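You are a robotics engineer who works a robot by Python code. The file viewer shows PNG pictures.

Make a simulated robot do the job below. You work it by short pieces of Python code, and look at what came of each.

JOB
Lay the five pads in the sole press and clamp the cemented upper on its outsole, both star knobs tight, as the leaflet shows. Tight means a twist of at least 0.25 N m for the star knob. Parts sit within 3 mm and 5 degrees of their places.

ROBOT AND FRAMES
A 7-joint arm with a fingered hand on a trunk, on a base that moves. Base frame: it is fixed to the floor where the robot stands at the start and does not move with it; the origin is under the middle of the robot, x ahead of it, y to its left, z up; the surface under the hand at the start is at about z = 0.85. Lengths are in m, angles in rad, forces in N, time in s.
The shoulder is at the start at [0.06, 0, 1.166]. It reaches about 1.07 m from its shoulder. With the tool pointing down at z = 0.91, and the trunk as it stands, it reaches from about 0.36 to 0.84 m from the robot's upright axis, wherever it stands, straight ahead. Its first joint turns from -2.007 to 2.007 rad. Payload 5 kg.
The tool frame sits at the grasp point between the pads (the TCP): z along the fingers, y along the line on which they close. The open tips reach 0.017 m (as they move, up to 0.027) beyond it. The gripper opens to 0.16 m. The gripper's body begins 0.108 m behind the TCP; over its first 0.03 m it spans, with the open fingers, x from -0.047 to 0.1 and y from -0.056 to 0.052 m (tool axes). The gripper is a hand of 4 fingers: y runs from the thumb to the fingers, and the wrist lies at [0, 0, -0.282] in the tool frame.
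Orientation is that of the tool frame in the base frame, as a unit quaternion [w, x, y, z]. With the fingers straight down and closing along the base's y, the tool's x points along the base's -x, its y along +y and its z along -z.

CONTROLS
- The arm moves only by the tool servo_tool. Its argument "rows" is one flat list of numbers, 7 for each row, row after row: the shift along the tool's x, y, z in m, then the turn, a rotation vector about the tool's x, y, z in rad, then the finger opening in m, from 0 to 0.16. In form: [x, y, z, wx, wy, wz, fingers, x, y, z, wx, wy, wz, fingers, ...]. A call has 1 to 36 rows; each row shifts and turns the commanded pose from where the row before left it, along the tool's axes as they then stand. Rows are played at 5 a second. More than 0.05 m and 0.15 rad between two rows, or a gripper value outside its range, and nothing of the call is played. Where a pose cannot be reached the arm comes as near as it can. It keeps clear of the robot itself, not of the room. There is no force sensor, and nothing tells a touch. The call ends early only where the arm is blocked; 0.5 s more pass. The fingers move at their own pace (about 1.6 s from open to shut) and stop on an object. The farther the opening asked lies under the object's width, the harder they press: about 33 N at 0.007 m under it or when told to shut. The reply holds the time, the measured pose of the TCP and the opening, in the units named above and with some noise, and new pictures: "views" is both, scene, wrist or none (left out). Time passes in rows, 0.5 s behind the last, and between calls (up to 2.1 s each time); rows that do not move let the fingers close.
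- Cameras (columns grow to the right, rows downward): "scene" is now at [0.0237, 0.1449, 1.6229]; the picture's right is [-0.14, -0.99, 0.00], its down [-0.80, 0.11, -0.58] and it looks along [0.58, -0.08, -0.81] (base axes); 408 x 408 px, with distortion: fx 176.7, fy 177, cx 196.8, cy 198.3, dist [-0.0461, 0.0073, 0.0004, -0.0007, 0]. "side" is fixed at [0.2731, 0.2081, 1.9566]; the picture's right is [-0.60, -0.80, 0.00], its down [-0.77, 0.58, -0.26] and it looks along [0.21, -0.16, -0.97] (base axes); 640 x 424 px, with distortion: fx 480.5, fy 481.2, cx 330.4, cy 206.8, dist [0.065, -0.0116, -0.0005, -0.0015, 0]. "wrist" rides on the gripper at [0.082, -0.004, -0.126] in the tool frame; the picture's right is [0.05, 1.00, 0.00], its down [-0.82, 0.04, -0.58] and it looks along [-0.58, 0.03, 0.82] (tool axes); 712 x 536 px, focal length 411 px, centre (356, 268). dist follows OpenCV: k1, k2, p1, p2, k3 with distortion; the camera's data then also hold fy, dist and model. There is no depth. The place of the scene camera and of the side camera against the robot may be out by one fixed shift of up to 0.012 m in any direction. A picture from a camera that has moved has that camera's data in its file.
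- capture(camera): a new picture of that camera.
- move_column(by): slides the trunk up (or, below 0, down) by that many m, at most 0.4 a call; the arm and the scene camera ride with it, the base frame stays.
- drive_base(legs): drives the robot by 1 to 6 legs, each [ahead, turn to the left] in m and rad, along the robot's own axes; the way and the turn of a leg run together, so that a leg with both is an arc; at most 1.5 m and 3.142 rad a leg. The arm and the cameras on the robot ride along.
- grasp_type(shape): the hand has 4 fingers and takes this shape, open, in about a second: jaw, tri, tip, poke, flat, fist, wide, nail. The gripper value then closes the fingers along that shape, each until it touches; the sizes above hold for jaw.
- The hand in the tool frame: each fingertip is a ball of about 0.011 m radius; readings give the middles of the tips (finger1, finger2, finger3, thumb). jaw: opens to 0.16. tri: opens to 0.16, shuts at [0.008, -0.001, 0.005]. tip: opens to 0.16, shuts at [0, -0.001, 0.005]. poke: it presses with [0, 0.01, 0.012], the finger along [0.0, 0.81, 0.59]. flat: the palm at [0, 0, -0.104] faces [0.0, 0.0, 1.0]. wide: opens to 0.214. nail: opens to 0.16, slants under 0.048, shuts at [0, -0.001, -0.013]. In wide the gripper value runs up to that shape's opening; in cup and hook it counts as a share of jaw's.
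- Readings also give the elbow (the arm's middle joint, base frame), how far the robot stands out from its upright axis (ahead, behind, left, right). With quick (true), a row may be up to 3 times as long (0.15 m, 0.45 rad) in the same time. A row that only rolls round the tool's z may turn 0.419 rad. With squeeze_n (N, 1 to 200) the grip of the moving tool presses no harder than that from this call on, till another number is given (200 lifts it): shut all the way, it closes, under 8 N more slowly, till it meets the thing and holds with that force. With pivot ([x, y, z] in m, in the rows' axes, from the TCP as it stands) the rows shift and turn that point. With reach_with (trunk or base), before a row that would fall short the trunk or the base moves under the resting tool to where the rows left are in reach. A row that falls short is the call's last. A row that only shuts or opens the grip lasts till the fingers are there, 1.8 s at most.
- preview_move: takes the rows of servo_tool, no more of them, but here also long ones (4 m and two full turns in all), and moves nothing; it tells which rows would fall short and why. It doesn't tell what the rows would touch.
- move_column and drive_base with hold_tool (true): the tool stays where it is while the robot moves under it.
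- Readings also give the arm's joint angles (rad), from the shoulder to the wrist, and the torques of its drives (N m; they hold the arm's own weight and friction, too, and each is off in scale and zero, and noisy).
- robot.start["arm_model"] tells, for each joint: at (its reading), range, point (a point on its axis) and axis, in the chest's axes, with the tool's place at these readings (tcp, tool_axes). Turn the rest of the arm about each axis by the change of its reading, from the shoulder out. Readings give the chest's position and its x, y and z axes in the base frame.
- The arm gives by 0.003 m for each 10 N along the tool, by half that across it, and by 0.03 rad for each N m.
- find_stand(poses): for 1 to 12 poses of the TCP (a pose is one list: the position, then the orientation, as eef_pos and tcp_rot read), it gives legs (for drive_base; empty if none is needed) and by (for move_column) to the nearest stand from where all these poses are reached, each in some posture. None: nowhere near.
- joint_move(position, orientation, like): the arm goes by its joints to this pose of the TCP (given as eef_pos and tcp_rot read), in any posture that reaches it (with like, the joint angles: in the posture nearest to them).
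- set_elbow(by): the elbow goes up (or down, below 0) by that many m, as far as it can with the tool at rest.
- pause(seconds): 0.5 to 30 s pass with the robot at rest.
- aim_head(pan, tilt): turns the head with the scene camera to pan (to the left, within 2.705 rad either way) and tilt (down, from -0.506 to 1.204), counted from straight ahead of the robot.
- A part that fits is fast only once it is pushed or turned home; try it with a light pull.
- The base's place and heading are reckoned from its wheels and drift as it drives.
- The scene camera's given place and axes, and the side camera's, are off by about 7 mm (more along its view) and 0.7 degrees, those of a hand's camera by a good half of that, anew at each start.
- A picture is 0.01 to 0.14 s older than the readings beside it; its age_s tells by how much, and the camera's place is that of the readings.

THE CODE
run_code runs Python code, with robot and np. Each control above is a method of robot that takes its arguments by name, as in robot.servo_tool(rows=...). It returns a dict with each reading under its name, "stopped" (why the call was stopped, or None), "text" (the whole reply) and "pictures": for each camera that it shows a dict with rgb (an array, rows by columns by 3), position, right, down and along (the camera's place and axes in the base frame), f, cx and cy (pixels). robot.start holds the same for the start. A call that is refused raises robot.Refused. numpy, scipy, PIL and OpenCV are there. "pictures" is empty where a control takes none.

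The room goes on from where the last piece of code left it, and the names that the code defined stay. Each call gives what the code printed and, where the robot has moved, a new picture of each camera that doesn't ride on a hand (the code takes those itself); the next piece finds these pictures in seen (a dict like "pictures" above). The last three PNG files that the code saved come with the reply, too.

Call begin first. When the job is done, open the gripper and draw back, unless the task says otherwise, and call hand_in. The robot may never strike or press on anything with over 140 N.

Request:
begin()

```text
The code runs in /workdir/runs/start0.
time_s: 0.0
eef_pos: [0.3919, -0.2329, 1.2013]
tcp_rot: [0.0, 0.0, 1.0, -0.001]
finger_gap: 0.1599
shape: jaw
fingertips: [[0.0297, 0.0898, 0.0074], [0.0002, 0.0897, 0.0074], [-0.0305, 0.0897, 0.0074], [-0.0006, -0.0918, 0.0041]]
joint angles: [0.538, -0.056, -0.068, 1.908, -0.452, 1.532, -2.625]
joint torques: [-0.15, -15.17, 1.37, -10.1, 0.01, 0.02, 0.02]
elbow: [0.072, -0.0109, 1.5509]
trunk travel left (down, up): [-0.775, 0.215]
robot x, y, heading: [0.001, -0.0002, -0.003]
stands out: [0.459, 0.302, 0.345, 0.345]
chest position: [0.0, -0.0, 1.1663]
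chest axes: [[1.0, 0.0, 0.0], [0.0, 1.0, 0.0], [0.0, 0.0, 1.0]]
head pan, tilt: [-0.14, 0.948]
at 0 s; pictures: scene, side
```

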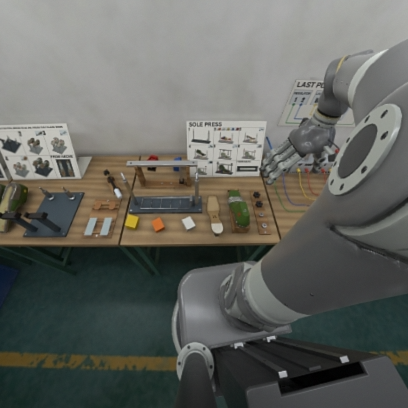

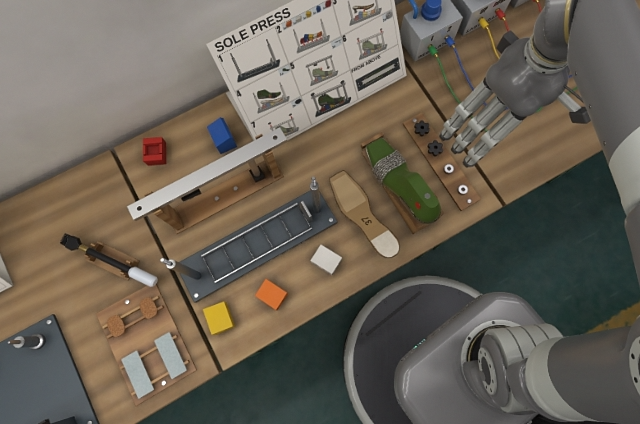

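```python
import numpy as np, cv2
from PIL import Image
s=robot.start
for k,v in s.items():
    if k!='pictures' : print(k, v)
for c,p in s['pictures'].items():
    print(c,{k:v for k,v in p.items() if k!='rgb'})
r=robot.capture(camera='wrist')
print(r.keys()); p=r['pictures']['wrist']; print({k:v for k,v in p.items() if k!='rgb'})
Image.fromarray(p['rgb']).save('w.png')
im=s['pictures']['side']['rgb']
Image.fromarray(im[0:160,190:430]).resize((1440,960),Image.LANCZOS).save('a.png')
Image.fromarray(im[100:360,110:500]).resize((1560,1040),Image.LANCZOS).save('b.png')
```

```text
stopped None
text time_s: 0.0
eef_pos: [0.3919, -0.2329, 1.2013]
tcp_rot: [0.0, 0.0, 1.0, -0.001]
finger_gap: 0.1599
shape: jaw
fingertips: [[0.0297, 0.0898, 0.0074], [0.0002, 0.0897, 0.0074], [-0.0305, 0.0897, 0.0074], [-0.0006, -0.0918, 0.0041]]
joint angles: [0.538, -0.056, -0.068, 1.908, -0.452, 1.532, -2.625]
joint torques: [-0.15, -15.17, 1.37, -10.1, 0.01, 0.02, 0.02]
elbow: [0.072, -0.0109, 1.5509]
trunk travel left (down, up): [-0.775, 0.215]
robot x, y, heading: [0.001, -0.0002, -0.003]
stands out: [0.459, 0.302, 0.345, 0.345]
chest position: [0.0, -0.0, 1.1663]
chest axes: [[1.0, 0.0, 0.0], [0.0, 1.0, 0.0], [0.0, 0.0, 1.0]]
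head pan, tilt: [-0.14, 0.948]
time_s 0.0
eef_pos [0.3919, -0.2329, 1.2013]
tcp_rot [0.0, 0.0, 1.0, -0.001]
finger_gap 0.1599
shape jaw
fingertips [[0.0297, 0.0898, 0.0074], [0.0002, 0.0897, 0.0074], [-0.0305, 0.0897, 0.0074], [-0.0006, -0.0918, 0.0041]]
joint angles [0.538, -0.056, -0.068, 1.908, -0.452, 1.532, -2.625]
joint torques [-0.15, -15.17, 1.37, -10.1, 0.01, 0.02, 0.02]
elbow [0.072, -0.0109, 1.5509]
trunk travel left (down, up) [-0.775, 0.215]
robot x, y, heading [0.001, -0.0002, -0.003]
stands out [0.459, 0.302, 0.345, 0.345]
chest position [0.0, -0.0, 1.1663]
chest axes [[1.0, 0.0, 0.0], [0.0, 1.0, 0.0], [0.0, 0.0, 1.0]]
head pan, tilt [-0.14, 0.948]
arm_model {'at': [0.53826, -0.05533, -0.06894, 1.90817, -0.45274, 1.5331, -2.62567], 'range': [[-1.95477, 1.95477], [-0.31416, 2.70526], [-2.56563, 2.56563], [0.03491, 2.56563], [-2.86234, 2.86234], [-2.86234, 2.86234], [-3.00197, 3.00197]], 'point': [[0.06, 0.0, -0.0999], [0.06, 0.0, 0.0001], [0.0545, 0.0033, 0.116], [0.074, -0.0116, 0.3885], [0.1823, -0.0868, 0.3915], [0.3933, -0.233, 0.3171], [0.3933, -0.233, 0.2471]], 'axis': [[0.0, 0.0, -1.0], [0.5127, 0.8586, 0.0], [-0.0475, 0.0284, 0.9985], [0.5705, 0.8213, 0.0038], [0.7894, -0.5471, -0.2784], [0.7533, 0.4272, -0.5001], [0.0001, 0.0, -1.0]], 'slides': [False, False, False, False, False, False, False], 'tcp': [0.3933, -0.233, 0.0354], 'tool_axes': [[-1.0, 0.0001, -0.0001], [0.0001, 1.0, 0.0], [0.0001, 0.0, -1.0]]}
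scene {'position': array([0.0237, 0.1449, 1.6229]), 'right': array([-0.1389, -0.9903,  0.    ]), 'down': array([-0.8047,  0.1129, -0.5828]), 'along': array([ 0.5772, -0.081 , -0.8126]), 'f': 176.7, 'cx': 196.8, 'cy': 198.3, 'fy': 177.0, 'dist': array([-0.0461,  0.0073,  0.0004, -0.0007,  0.    ]), 'model': 'radial', 'age_s': 0.078}
wrist {'position': array([ 0.3135, -0.236 ,  1.3273]), 'right': array([-5.260e-02,  9.986e-01, -2.000e-04]), 'down': array([0.8151, 0.043 , 0.5778]), 'along': array([ 0.577 ,  0.0302, -0.8162]), 'f': 410.7, 'cx': 356.0, 'cy': 268.0, 'age_s': 0.062}
side {'position': array([0.2731, 0.2081, 1.9566]), 'right': array([-0.6002, -0.7999,  0.    ]), 'down': array([-0.7724,  0.5796, -0.2596]), 'along': array([ 0.2076, -0.1558, -0.9657]), 'f': 480.5, 'cx': 330.4, 'cy': 206.8, 'fy': 481.2, 'dist': array([ 0.065 , -0.0116, -0.0005, -0.0015,  0.    ]), 'model': 'radial', 'age_s': 0.061}
dict_keys(['stopped', 'text', 'taken', 'pictures'])
{'position': array([ 0.3135, -0.236 ,  1.3273]), 'right': array([-5.260e-02,  9.986e-01, -2.000e-04]), 'down': array([0.8151, 0.043 , 0.5778]), 'along': array([ 0.577 ,  0.0302, -0.8162]), 'f': 410.7, 'cx': 356.0, 'cy': 268.0, 'age_s': 0.062}
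at 0 s; pictures: w.png, a.png, b.png
```

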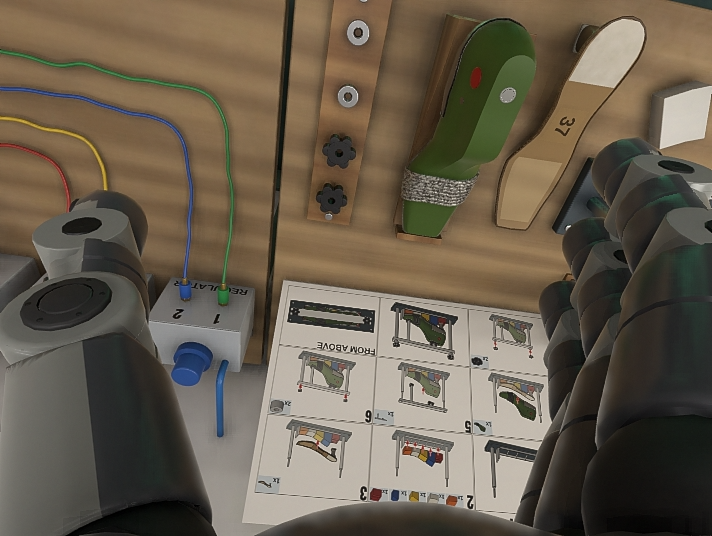

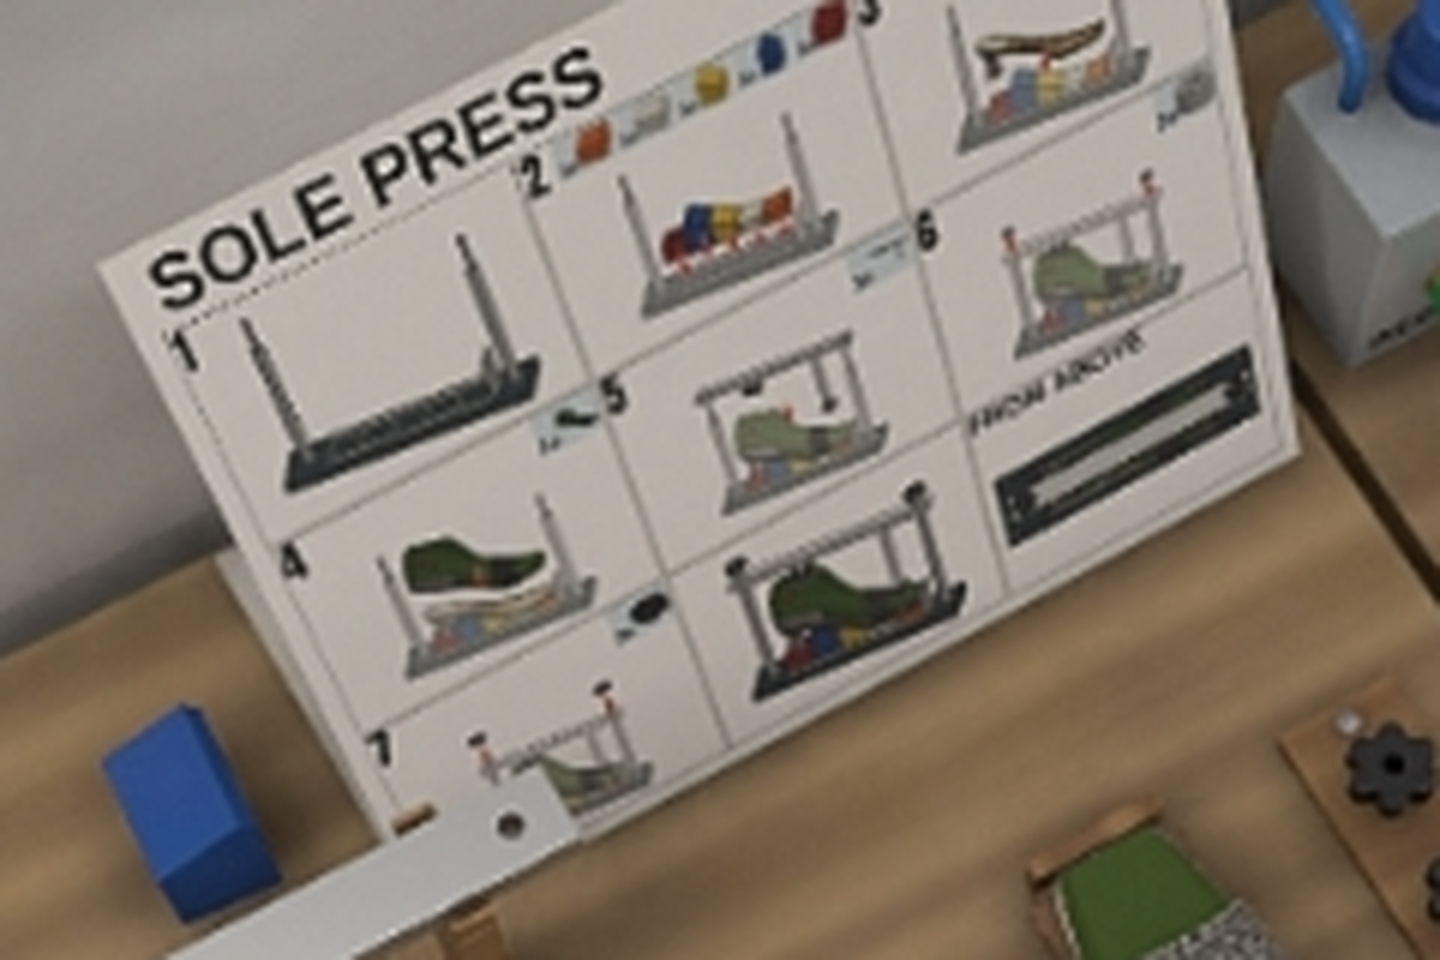

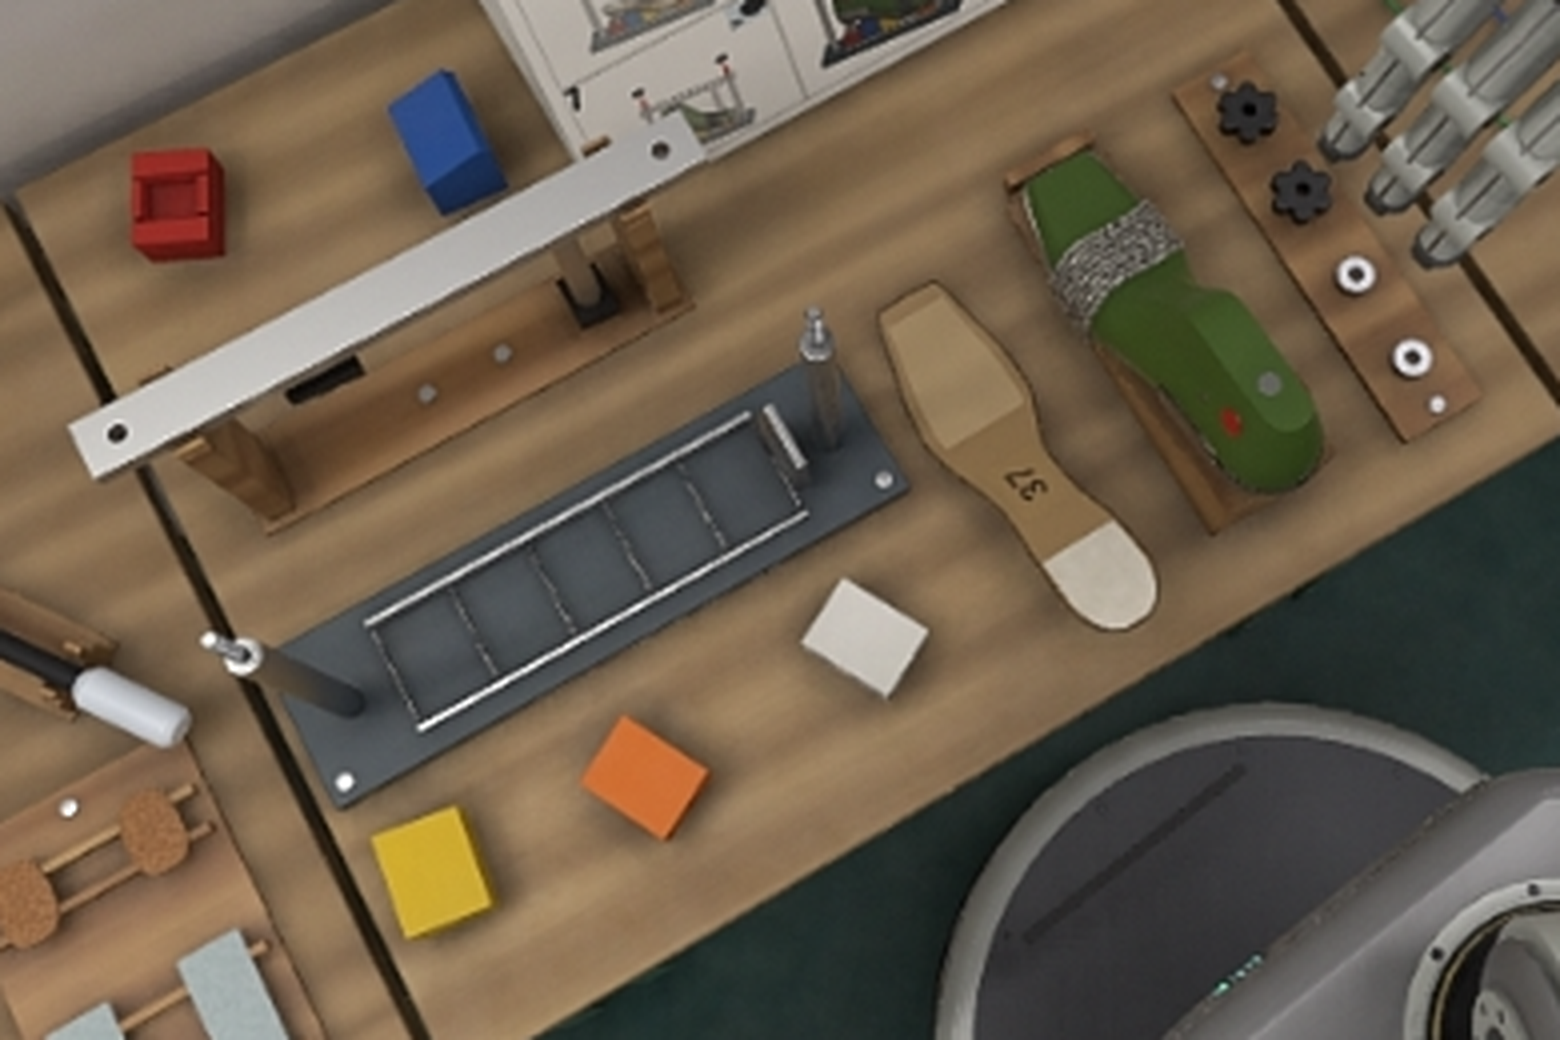

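```python
from scipy.spatial.transform import Rotation as Rot
np.set_printoptions(precision=4,suppress=True)
def q2R(q): return Rot.from_quat([q[1],q[2],q[3],q[0]]).as_matrix()
def R2q(R):
    q=Rot.from_matrix(R).as_quat(); return [float(q[3]),float(q[0]),float(q[1]),float(q[2])]
def camK(p): return np.array([[p['f'],0,p['cx']],[0,p.get('fy',p['f']),p['cy']],[0,0,1.]])
def camR(p): return np.array([p['right'],p['down'],p['along']]).T
def ray(p,u,v):
    d=np.array(p.get('dist',np.zeros(5)),float)
    xy=cv2.undistortPoints(np.array([[[u,v]]],float),camK(p),d)[0,0]
    w=camR(p)@np.array([xy[0],xy[1],1]); return np.array(p['position'],float),w/np.linalg.norm(w)
def onz(p,u,v,z):
    o,d=ray(p,u,v); return o+d*(z-o[2])/d[2]
def proj(p,X):
    X=np.atleast_2d(np.array(X,float)); Xc=(X-p['position'])@camR(p)
    uv,_=cv2.projectPoints(Xc,np.zeros(3),np.zeros(3),camK(p),np.array(p.get('dist',np.zeros(5)),float)); return uv[:,0]
def tri(obs):
    A=np.zeros((3,3));b=np.zeros(3)
    for p,u,v in obs:
        o,d=ray(p,u,v);M=np.eye(3)-np.outer(d,d);A+=M;b+=M@o
    X=np.linalg.solve(A,b)
    return X,[ (proj(p,X)[0]-[u,v]).round(1).tolist() for p,u,v in obs]
S0=s['pictures']['side']
def bpx(x,y): return 110+(x+.5)/4-.5,100+(y+.5)/4-.5
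for n,(x,y,z) in dict(red=(170,200,.89),blue=(435,130,.9),yel=(430,872,.89),org=(645,775,.88),wht=(865,637,.88),postL=(345,700,.86),postR=(825,440,.86),postLt=(210,640,1.03),postRt=(815,315,1.03),heel=(1115,628,.88),toe=(905,295,.86),k1=(1247,112,.88),k2=(1302,190,.88),w1=(1355,274,.87),w2=(1412,358,.87),barL=(117,433,1.0),barR=(660,150,1.0),edge1=(530,1035,.85),edge2=(1555,440,.85),lf1=(590,165,.85),lf2=(1005,0,.85),upH=(1280,485,.88),upT=(1055,170,.87)).items():
    print(n,onz(S0,*bpx(x,y),z))
print(robot.start.keys())
print([m for m in dir(robot) if not m.startswith('_')])
```

```text
red [0.8645 0.2875 0.89  ]
blue [0.8048 0.1397 0.9   ]
yel [0.4514 0.3786 0.89  ]
org [0.4253 0.2579 0.88  ]
wht [0.4136 0.1154 0.88  ]
postL [0.5645 0.3697 0.86  ]
postR [0.5239 0.0627 0.86  ]
postLt [0.5823 0.3803 1.03  ]
postRt [0.5407 0.0504 1.03  ]
heel [ 0.3331 -0.0005  0.88  ]
toe [ 0.5675 -0.0293  0.86  ]
k1 [ 0.5307 -0.2605  0.88  ]
k2 [ 0.4721 -0.2546  0.88  ]
w1 [ 0.414  -0.2495  0.87  ]
w2 [ 0.3541 -0.2422  0.87  ]
barL [0.711  0.3672 1.    ]
barR [0.6736 0.0567 1.    ]
edge1 [0.3529 0.3887 0.85  ]
edge2 [ 0.2668 -0.2842  0.85  ]
lf1 [0.754  0.0732 0.85  ]
lf2 [ 0.6887 -0.2002  0.85  ]
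upH [ 0.3409 -0.1279  0.88  ]
upT [ 0.5738 -0.148   0.87  ]
dict_keys(['stopped', 'text', 'time_s', 'eef_pos', 'tcp_rot', 'finger_gap', 'shape', 'fingertips', 'joint angles', 'joint torques', 'elbow', 'trunk travel left (down, up)', 'robot x, y, heading', 'stands out', 'chest position', 'chest axes', 'head pan, tilt', 'pictures', 'arm_model'])
['Refused', 'start']
at 0 s; pictures: none, as the robot has not moved
```

```python
class G: pass
g=G(); g.r=robot.start; g.grip=0.16; g.pics={}
def upd(r):
    if 'eef_pos' in r: g.r=r
    return r
def pose(): return np.array(g.r['eef_pos']),q2R(g.r['tcp_rot'])
g.cp,g.cR=pose()
RD=np.diag([-1.,1,-1])
def Rz(a): return Rot.from_euler('z',a,degrees=True).as_matrix()
def Ry(a): return Rot.from_euler('y',a,degrees=True).as_matrix()
def Rx(a): return Rot.from_euler('x',a,degrees=True).as_matrix()
def mkrows(p0,R0,p1,R1,g0,g1,step=0.04,astep=0.13,nmin=1):
    rv=Rot.from_matrix(R0.T@R1).as_rotvec(); d=np.array(p1)-p0
    n=int(max(nmin,np.ceil(np.linalg.norm(d)/step-1e-9),np.ceil(np.linalg.norm(rv)/astep-1e-9)))
    rows=[];R=R0.copy();dR=Rot.from_rotvec(rv/n).as_matrix()
    for i in range(n):
        rows.append(list(R.T@d/n)+list(rv/n)+[g0+(g1-g0)*(i+1)/n]);R=R@dR
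    return rows
def st(r=None):
    r=r or g.r; p,R=pose()
    print('t',r['time_s'],'pos',p,'err(mm)',((p-g.cp)*1e3).round(1),'rot err(deg)',np.degrees(Rot.from_matrix(R@g.cR.T).as_rotvec()).round(1),'gap',r['finger_gap'],'stop',r['stopped'],'\n  q',r['joint angles'],'tau',r['joint torques'],'elb',r['elbow'],'chestz',r['chest position'][2])
def play(rows,**kw):
    for i in range(0,len(rows),36):
        r=upd(robot.servo_tool(rows=[float(x) for row in rows[i:i+36] for x in row],**kw))
        if r['stopped']:
            print('STOPPED',r['stopped']); return r
    return r
def sync(): g.cp,g.cR=pose()
def mv(p=None,R=None,grip=None,step=0.04,astep=0.13,nmin=1,show=True,**kw):
    p=g.cp.copy() if p is None else np.array(p,float); R=g.cR if R is None else R
    g1=g.grip if grip is None else grip
    rows=mkrows(g.cp,g.cR,p,R,g1,g1,step,astep,nmin)
    r=play(rows,**kw); g.cp,g.cR,g.grip=p,R,g1
    if show or r['stopped']: st()
    if r['stopped']: sync(); raise RuntimeError(r['stopped'])
    return r
def prev(p,R):
    rows=mkrows(g.cp,g.cR,np.array(p,float),R,g.grip,g.grip,0.2,0.5)
    r=robot.preview_move(rows=[float(x) for row in rows for x in row]); print(r['text']); return r
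def cap(name,cam='wrist',save=True,rot=False):
    p=robot.capture(camera=cam)['pictures'][cam]; p=dict(p); p['tcp']=pose(); g.pics[name]=p
    if save: Image.fromarray(p['rgb'][::-1,::-1] if rot else p['rgb']).save(name+'.png')
    return p
def crop(p,x0,y0,x1,y1,k,fn,rot=False,grid=0,pts=None):
    if isinstance(p,str): p=g.pics[p]
    im=cv2.resize(p['rgb'][y0:y1,x0:x1],None,fx=k,fy=k,interpolation=cv2.INTER_CUBIC)
    im=np.ascontiguousarray(im)
    if grid:
        for x in range((x0//grid+1)*grid,x1,grid):
            X=int((x-x0+.5)*k); cv2.line(im,(X,0),(X,10),(0,255,255),1); cv2.putText(im,str(x),(X-12,22),0,.4,(0,255,255),1)
            for y in range((y0//grid+1)*grid,y1,grid): cv2.circle(im,(X,int((y-y0+.5)*k)),1,(0,255,255),-1)
        for y in range((y0//grid+1)*grid,y1,grid):
            Y=int((y-y0+.5)*k); cv2.line(im,(0,Y),(10,Y),(0,255,255),1); cv2.putText(im,str(y),(12,Y+4),0,.4,(0,255,255),1)
    if pts is not None:
        for u,v in pts: cv2.drawMarker(im,(int((u-x0+.5)*k),int((v-y0+.5)*k)),(255,0,255),cv2.MARKER_CROSS,9,1)
    Image.fromarray(im[::-1,::-1] if rot else im).save(fn)
prev([0.58,-0.07,1.15],RD)
r=mv([0.56,-0.07,1.17],RD)
print(r['text'])
p=cap('l1',rot=True)
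```

```text
every row is in reach
fingertips at the last pose, as now bent (base frame): [[0.551, 0.02, 1.143], [0.581, 0.02, 1.143], [0.611, 0.02, 1.143], [0.581, -0.162, 1.146]]
t 1.7 pos [ 0.5613 -0.0687  1.1711] err(mm) [1.3 1.3 1.1] rot err(deg) [0.  0.1 0. ] gap 0.1599 stop None 
  q [0.264, 0.216, 0.152, 1.667, -0.475, 1.501, -2.112] tau [0.01, -21.58, 1.46, -10.13, 0.1, -0.01, -0.01] elb [0.1805, -0.0261, 1.5334] chestz 1.1663
time_s: 1.7
eef_pos: [0.5613, -0.0687, 1.1711]
tcp_rot: [-0.001, 0.0, 1.0, 0.0]
finger_gap: 0.1599
shape: jaw
fingertips: [[0.0303, 0.091, 0.0057], [0.0, 0.0899, 0.0061], [-0.0296, 0.09, 0.0059], [-0.0006, -0.0918, 0.0041]]
joint angles: [0.264, 0.216, 0.152, 1.667, -0.475, 1.501, -2.112]
joint torques: [0.01, -21.58, 1.46, -10.13, 0.1, -0.01, -0.01]
elbow: [0.1805, -0.0261, 1.5334]
joints allow a turn about the tool's z of: [5.236, -0.873]
trunk travel left (down, up): [-0.775, 0.215]
robot x, y, heading: [0.001, -0.0002, -0.003]
stands out: [0.626, 0.302, 0.345, 0.345]
chest position: [-0.0002, -0.0001, 1.1663]
chest axes: [[1.0, 0.0, 0.0002], [0.0, 1.0, 0.0001], [-0.0002, -0.0001, 1.0]]
head pan, tilt: [-0.14, 0.948]
at 2 s; pictures: scene, side, l1.png
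```

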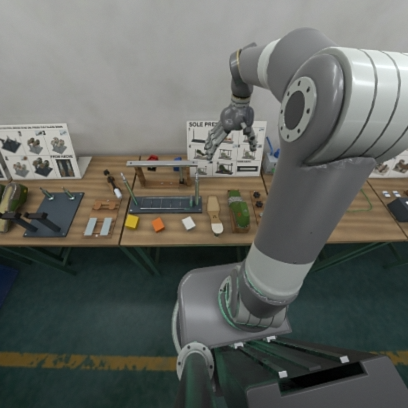

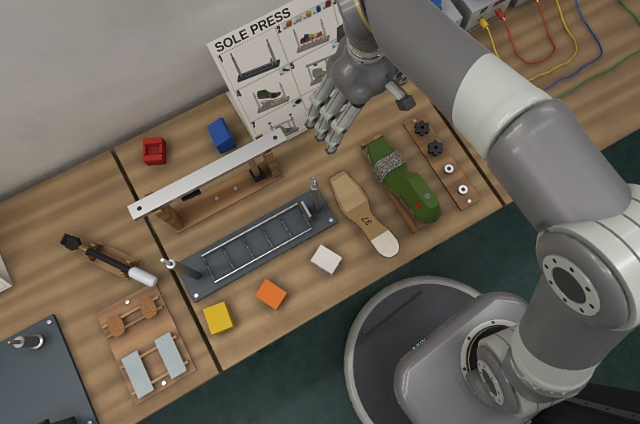

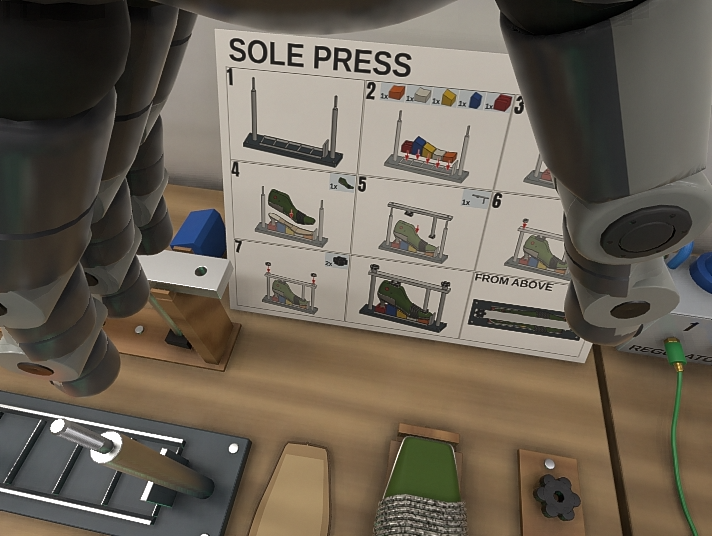

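```python
p=g.pics['l1']
def R_(u,v): return 711-u,535-v
def apx(x,y): return 190+(x+.5)/6-.5,(y+.5)/6-.5
print('TL',tri([(p,*R_(215,29)),(S0,*apx(97,263))]))
print('BR',tri([(p,*R_(585,362)),(S0,*apx(1301,453))]))
print('BL',onz(p,*R_(231,309),.85), onz(p,*R_(585,362),.85))
print('postR top',tri([(p,*R_(57,426)),(S0,*bpx(813,314))]))
print('bar hole R',tri([(p,*R_(201,271)),(S0,*bpx(660,150))]))
print('knob1',tri([(p,*R_(558,496)),(S0,*bpx(1249,110))]))
print('screw',tri([(p,*R_(550,464)),(S0,*bpx(1218,81))]))
crop(p,130,160,510,520,4,'c.png',rot=True)
```

```text
TL (array([0.8619, 0.0715, 1.1197]), [[-1.9, 1.9], [-0.3, 1.3]])
BR (array([ 0.6844, -0.3453,  0.8242]), [[-2.7, -2.0], [-1.3, -0.1]])
BL [0.7226 0.0934 0.85  ] [ 0.6756 -0.3281  0.85  ]
postR top (array([0.5203, 0.0637, 1.1054]), [[0.2, -1.0], [-0.1, -0.2]])
bar hole R (array([0.6624, 0.0609, 1.0246]), [[-0.5, 1.0], [0.1, 0.4]])
knob1 (array([ 0.5358, -0.2665,  0.8591]), [[-5.3, -0.2], [-1.5, 1.2]])
screw (array([ 0.5654, -0.2692,  0.8477]), [[-4.3, -0.2], [-1.2, 1.0]])
at 2 s; pictures: c.png
```

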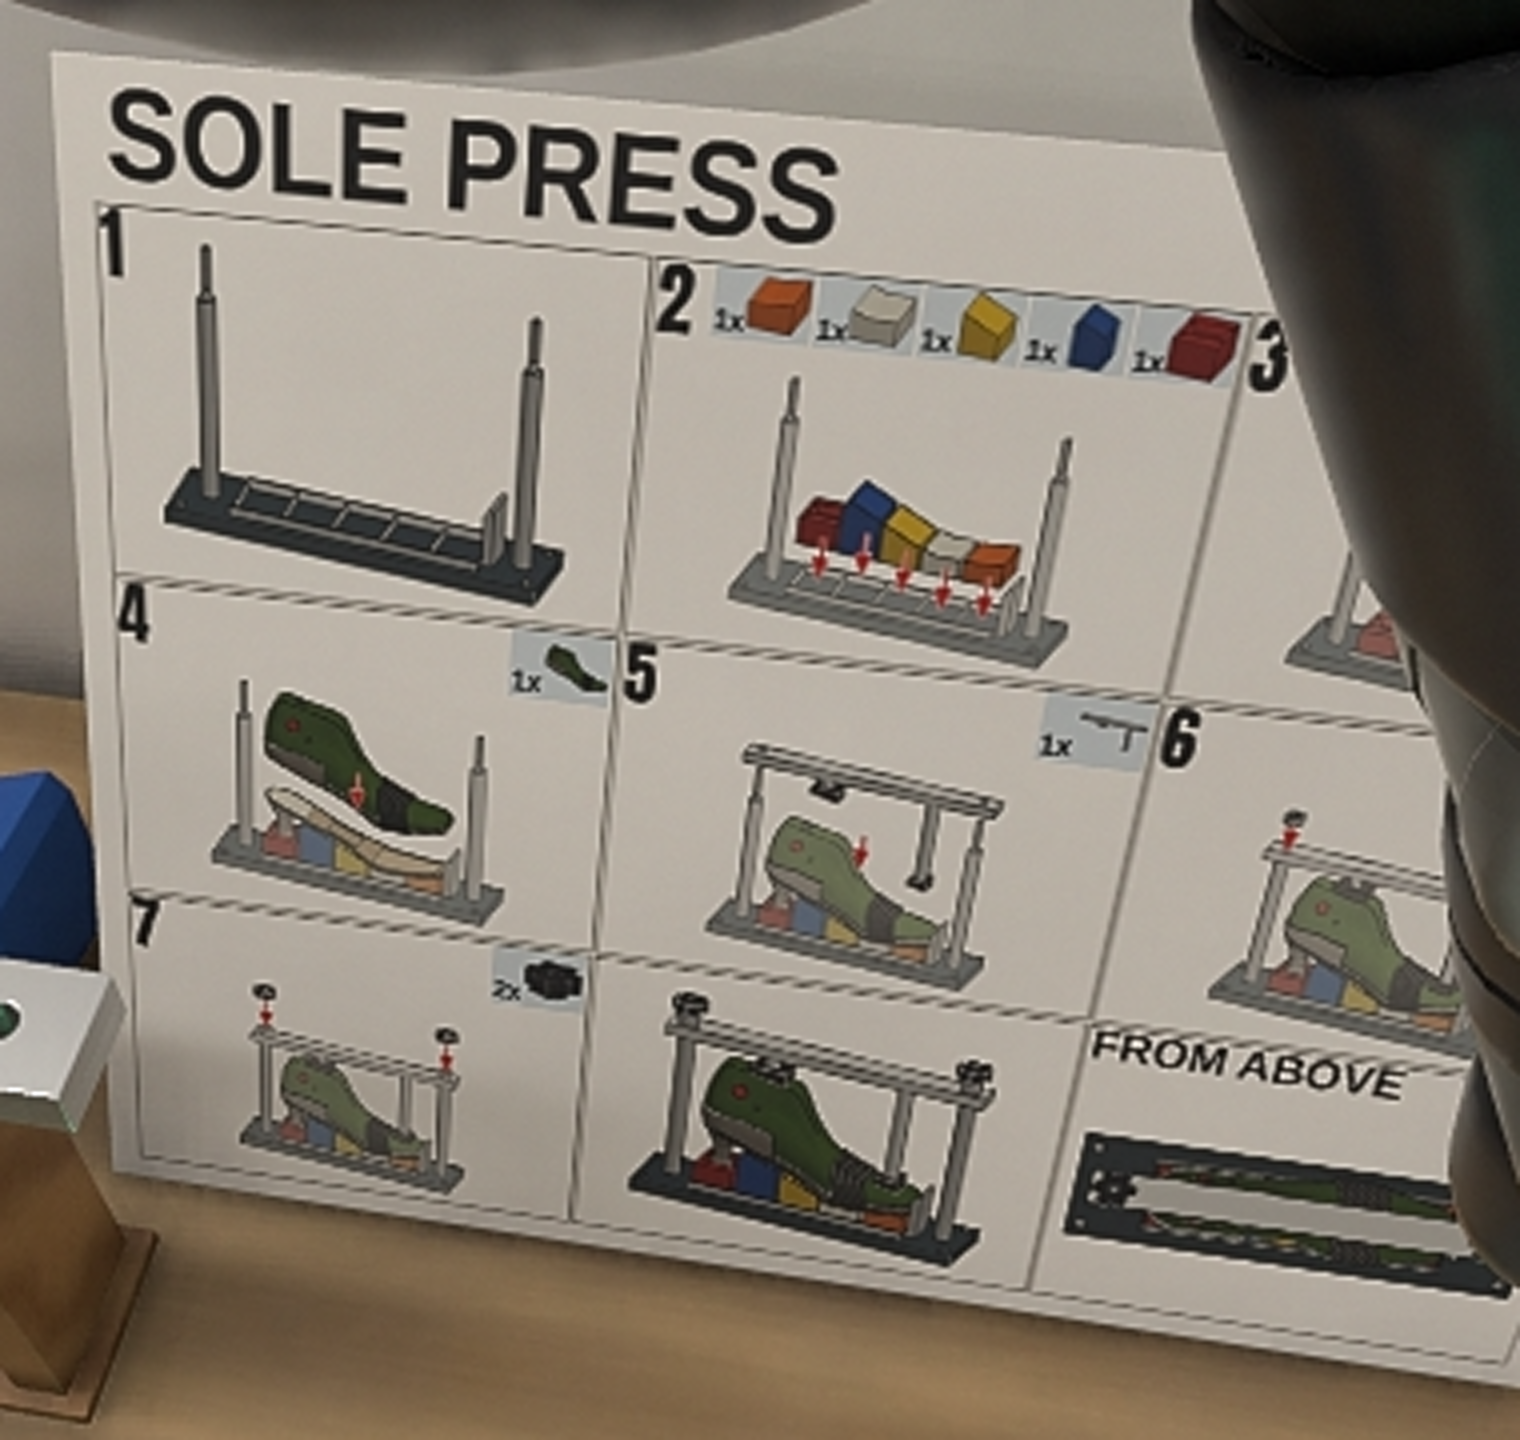

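```python
p=g.pics['l1']; tp,tR=p['tcp']
CP=np.array([0.082,-0.004,-0.126]); CP0=tR.T@(p['position']-tp); CR=tR.T@camR(p); print(CP0,CR)
def look(T,R,d):
    c=np.array(T)-R@CR[:,2]*d
    return c-R@CP0
R=Rz(-7)@Ry(-22)@RD
print(R[:,2],R@CR[:,2])
for n,T in [('l2',(0.80,-0.14,1.03)),('l3',(0.785,-0.26,1.03))]:
    P=look(T,R,0.235); print(P)
    if n=='l2':
        mv([0.6,P[1],1.19],R)
    mv(P,R); robot.pause(seconds=0.5)
    q=cap(n,save=False); crop(q,170,100,560,440,3,n+'.png',rot=True)
```

```text
[ 0.0817 -0.0031 -0.1268] [[ 0.0514 -0.8156 -0.5762]
 [ 0.9987  0.044   0.0266]
 [ 0.0035 -0.5768  0.8168]]
[ 0.3718 -0.0457 -0.9272] [ 0.8373 -0.076  -0.5415]
[ 0.7259 -0.1341  1.0702]
t 3.0 pos [ 0.6006 -0.1346  1.1902] err(mm) [ 0.6 -0.5  0.2] rot err(deg) [ 0.1  0.3 -0.2] gap 0.1599 stop None 
  q [0.363, 0.082, 0.094, 1.836, -0.199, 0.99, -2.012] tau [-0.2, -19.87, 1.18, -10.75, 0.27, -0.67, 0.04] elb [0.1257, -0.0214, 1.547] chestz 1.1663
t 4.4 pos [ 0.7268 -0.1348  1.0683] err(mm) [ 0.9 -0.7 -1.9] rot err(deg) [ 0.   0.3 -0.2] gap 0.1599 stop None 
  q [0.284, 0.487, 0.096, 1.599, -0.227, 0.791, -1.847] tau [0.1, -28.23, 2.33, -10.23, 0.2, -0.68, 0.02] elb [0.2672, -0.0568, 1.4877] chestz 1.1664
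[ 0.7109 -0.2541  1.0702]
t 6.1 pos [ 0.7119 -0.2536  1.0716] err(mm) [1.  0.5 1.4] rot err(deg) [0.2 0.2 0. ] gap 0.1599 stop None 
  q [0.513, 0.541, 0.138, 1.506, -0.168, 0.853, -2.114] tau [-0.08, -30.02, 1.92, -10.27, 0.11, -0.65, 0.1] elb [0.267, -0.1143, 1.4748] chestz 1.1663
at 7 s; pictures: scene, side, l2.png, l3.png
```

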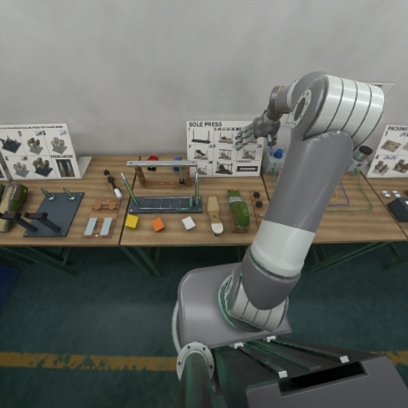

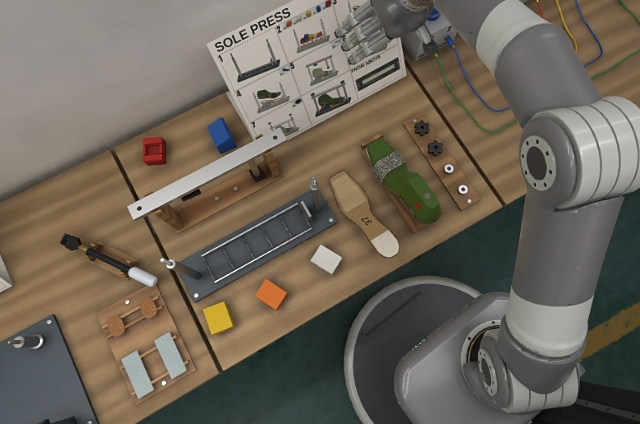

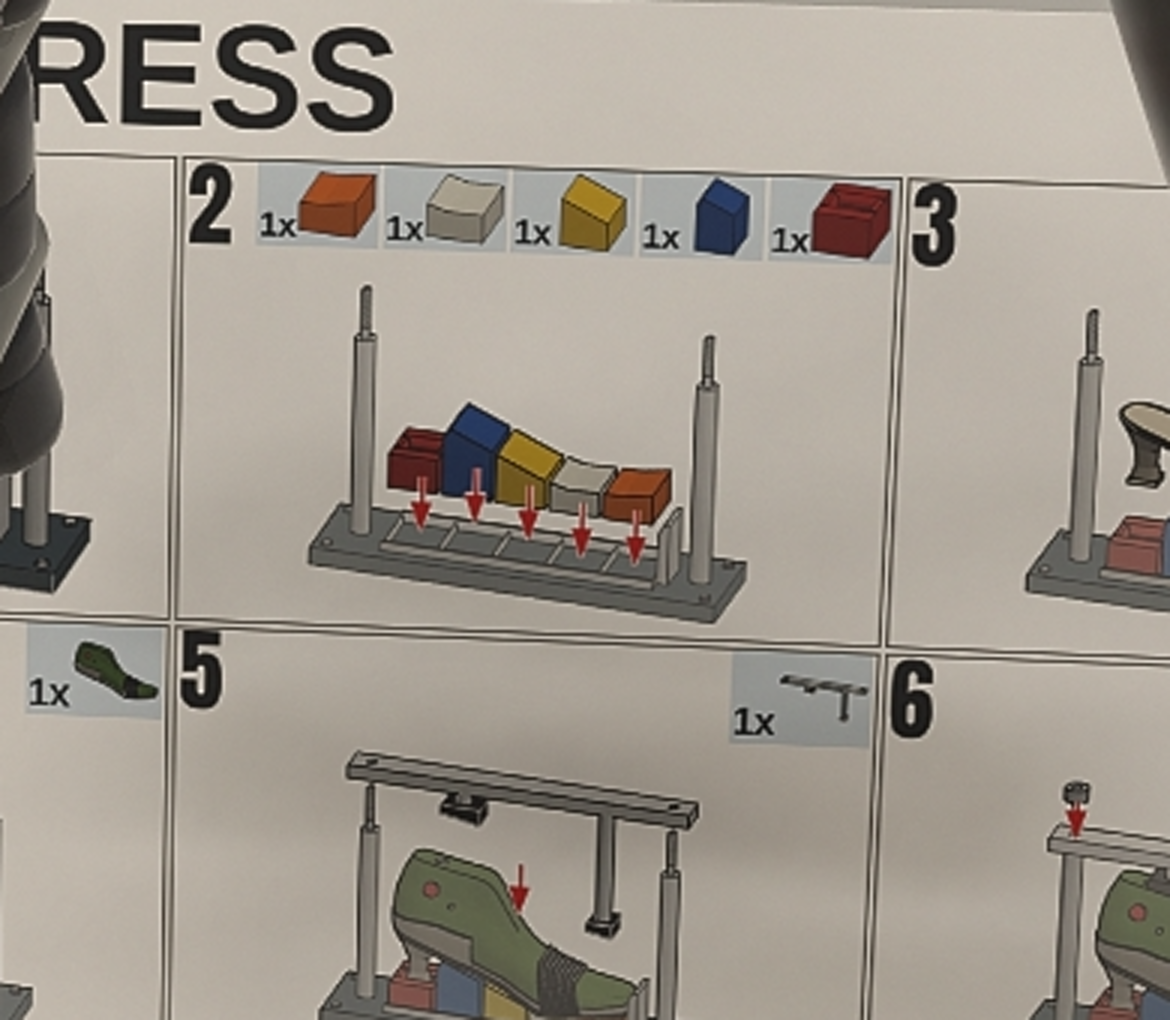

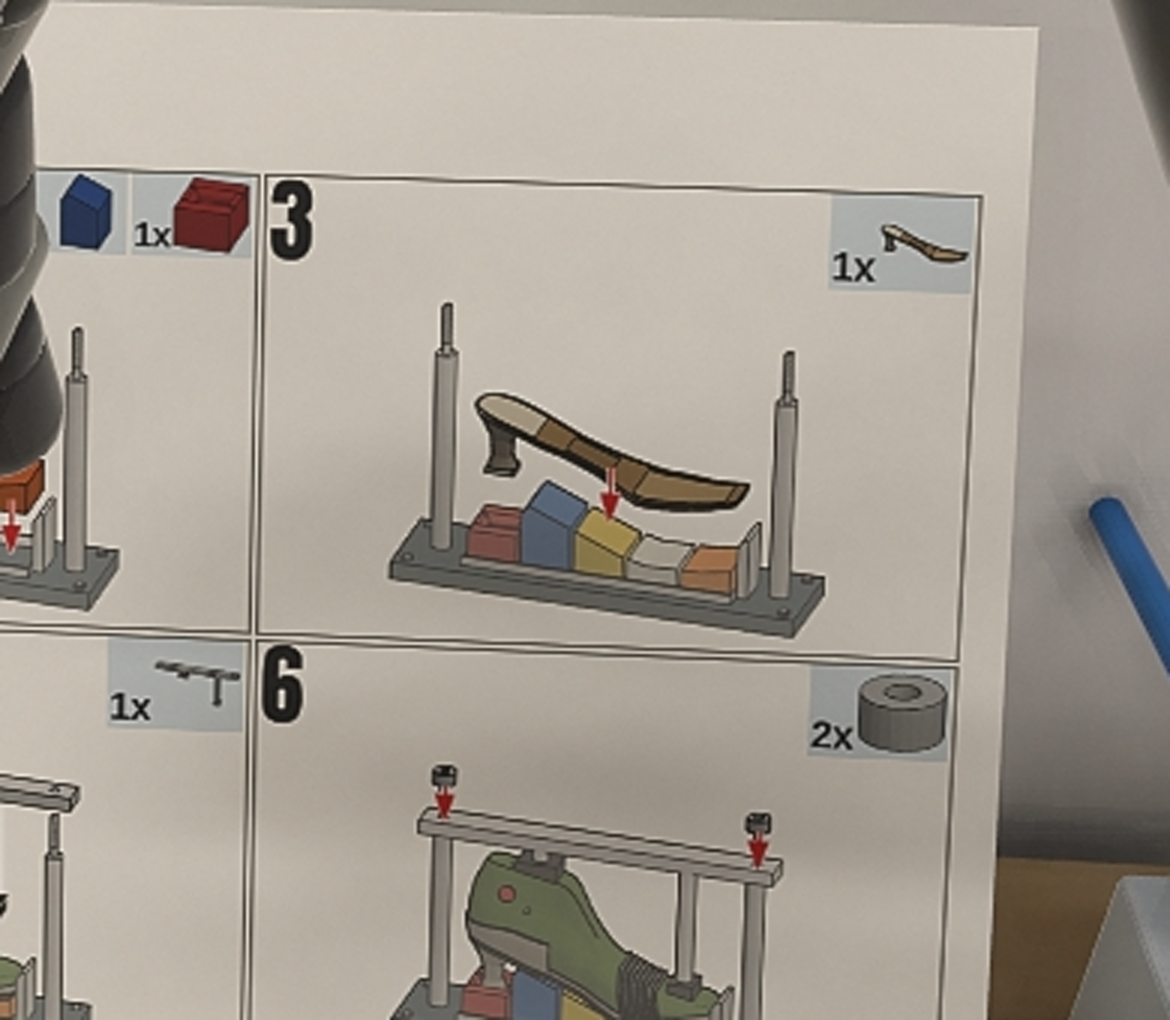

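```python
def cropR(n,x0,y0,x1,y1,k,fn): # coordinates in the 180-rotated picture
    crop(n,712-x1,536-y1,712-x0,536-y0,k,fn,rot=True)
cropR('l2',230,140,460,300,7,'a.png')
cropR('l3',270,190,440,310,9,'b.png')
R=Rz(-7)@Ry(-12)@RD
P=look((0.735,-0.2,0.91),R,0.235); print(P)
mv([0.66,-0.22,1.06],R); mv(P,R); robot.pause(seconds=0.5)
q=cap('l4',save=False); crop(q,130,60,600,470,3,'l4.png',rot=True)
```

```text
[ 0.669  -0.1951  0.9625]
t 7.4 pos [ 0.6616 -0.221   1.0604] err(mm) [ 1.6 -1.   0.4] rot err(deg) [ 0.3 -0.3 -0. ] gap 0.1599 stop None 
  q [0.456, 0.494, 0.106, 1.576, -0.265, 1.012, -2.087] tau [-0.75, -27.79, 1.85, -10.09, 0.08, -0.34, 0.02] elb [0.2591, -0.094, 1.4921] chestz 1.1663
t 8.5 pos [ 0.6714 -0.1946  0.9596] err(mm) [ 2.4  0.5 -2.9] rot err(deg) [ 0.2 -0.1 -0.1] gap 0.1599 stop None 
  q [0.407, 0.625, 0.106, 1.646, -0.229, 0.775, -1.955] tau [0.22, -30.1, 2.65, -8.95, 0.17, -0.46, 0.01] elb [0.2993, -0.0994, 1.456] chestz 1.1664
at 9 s; pictures: scene, side, a.png, b.png, l4.png
```

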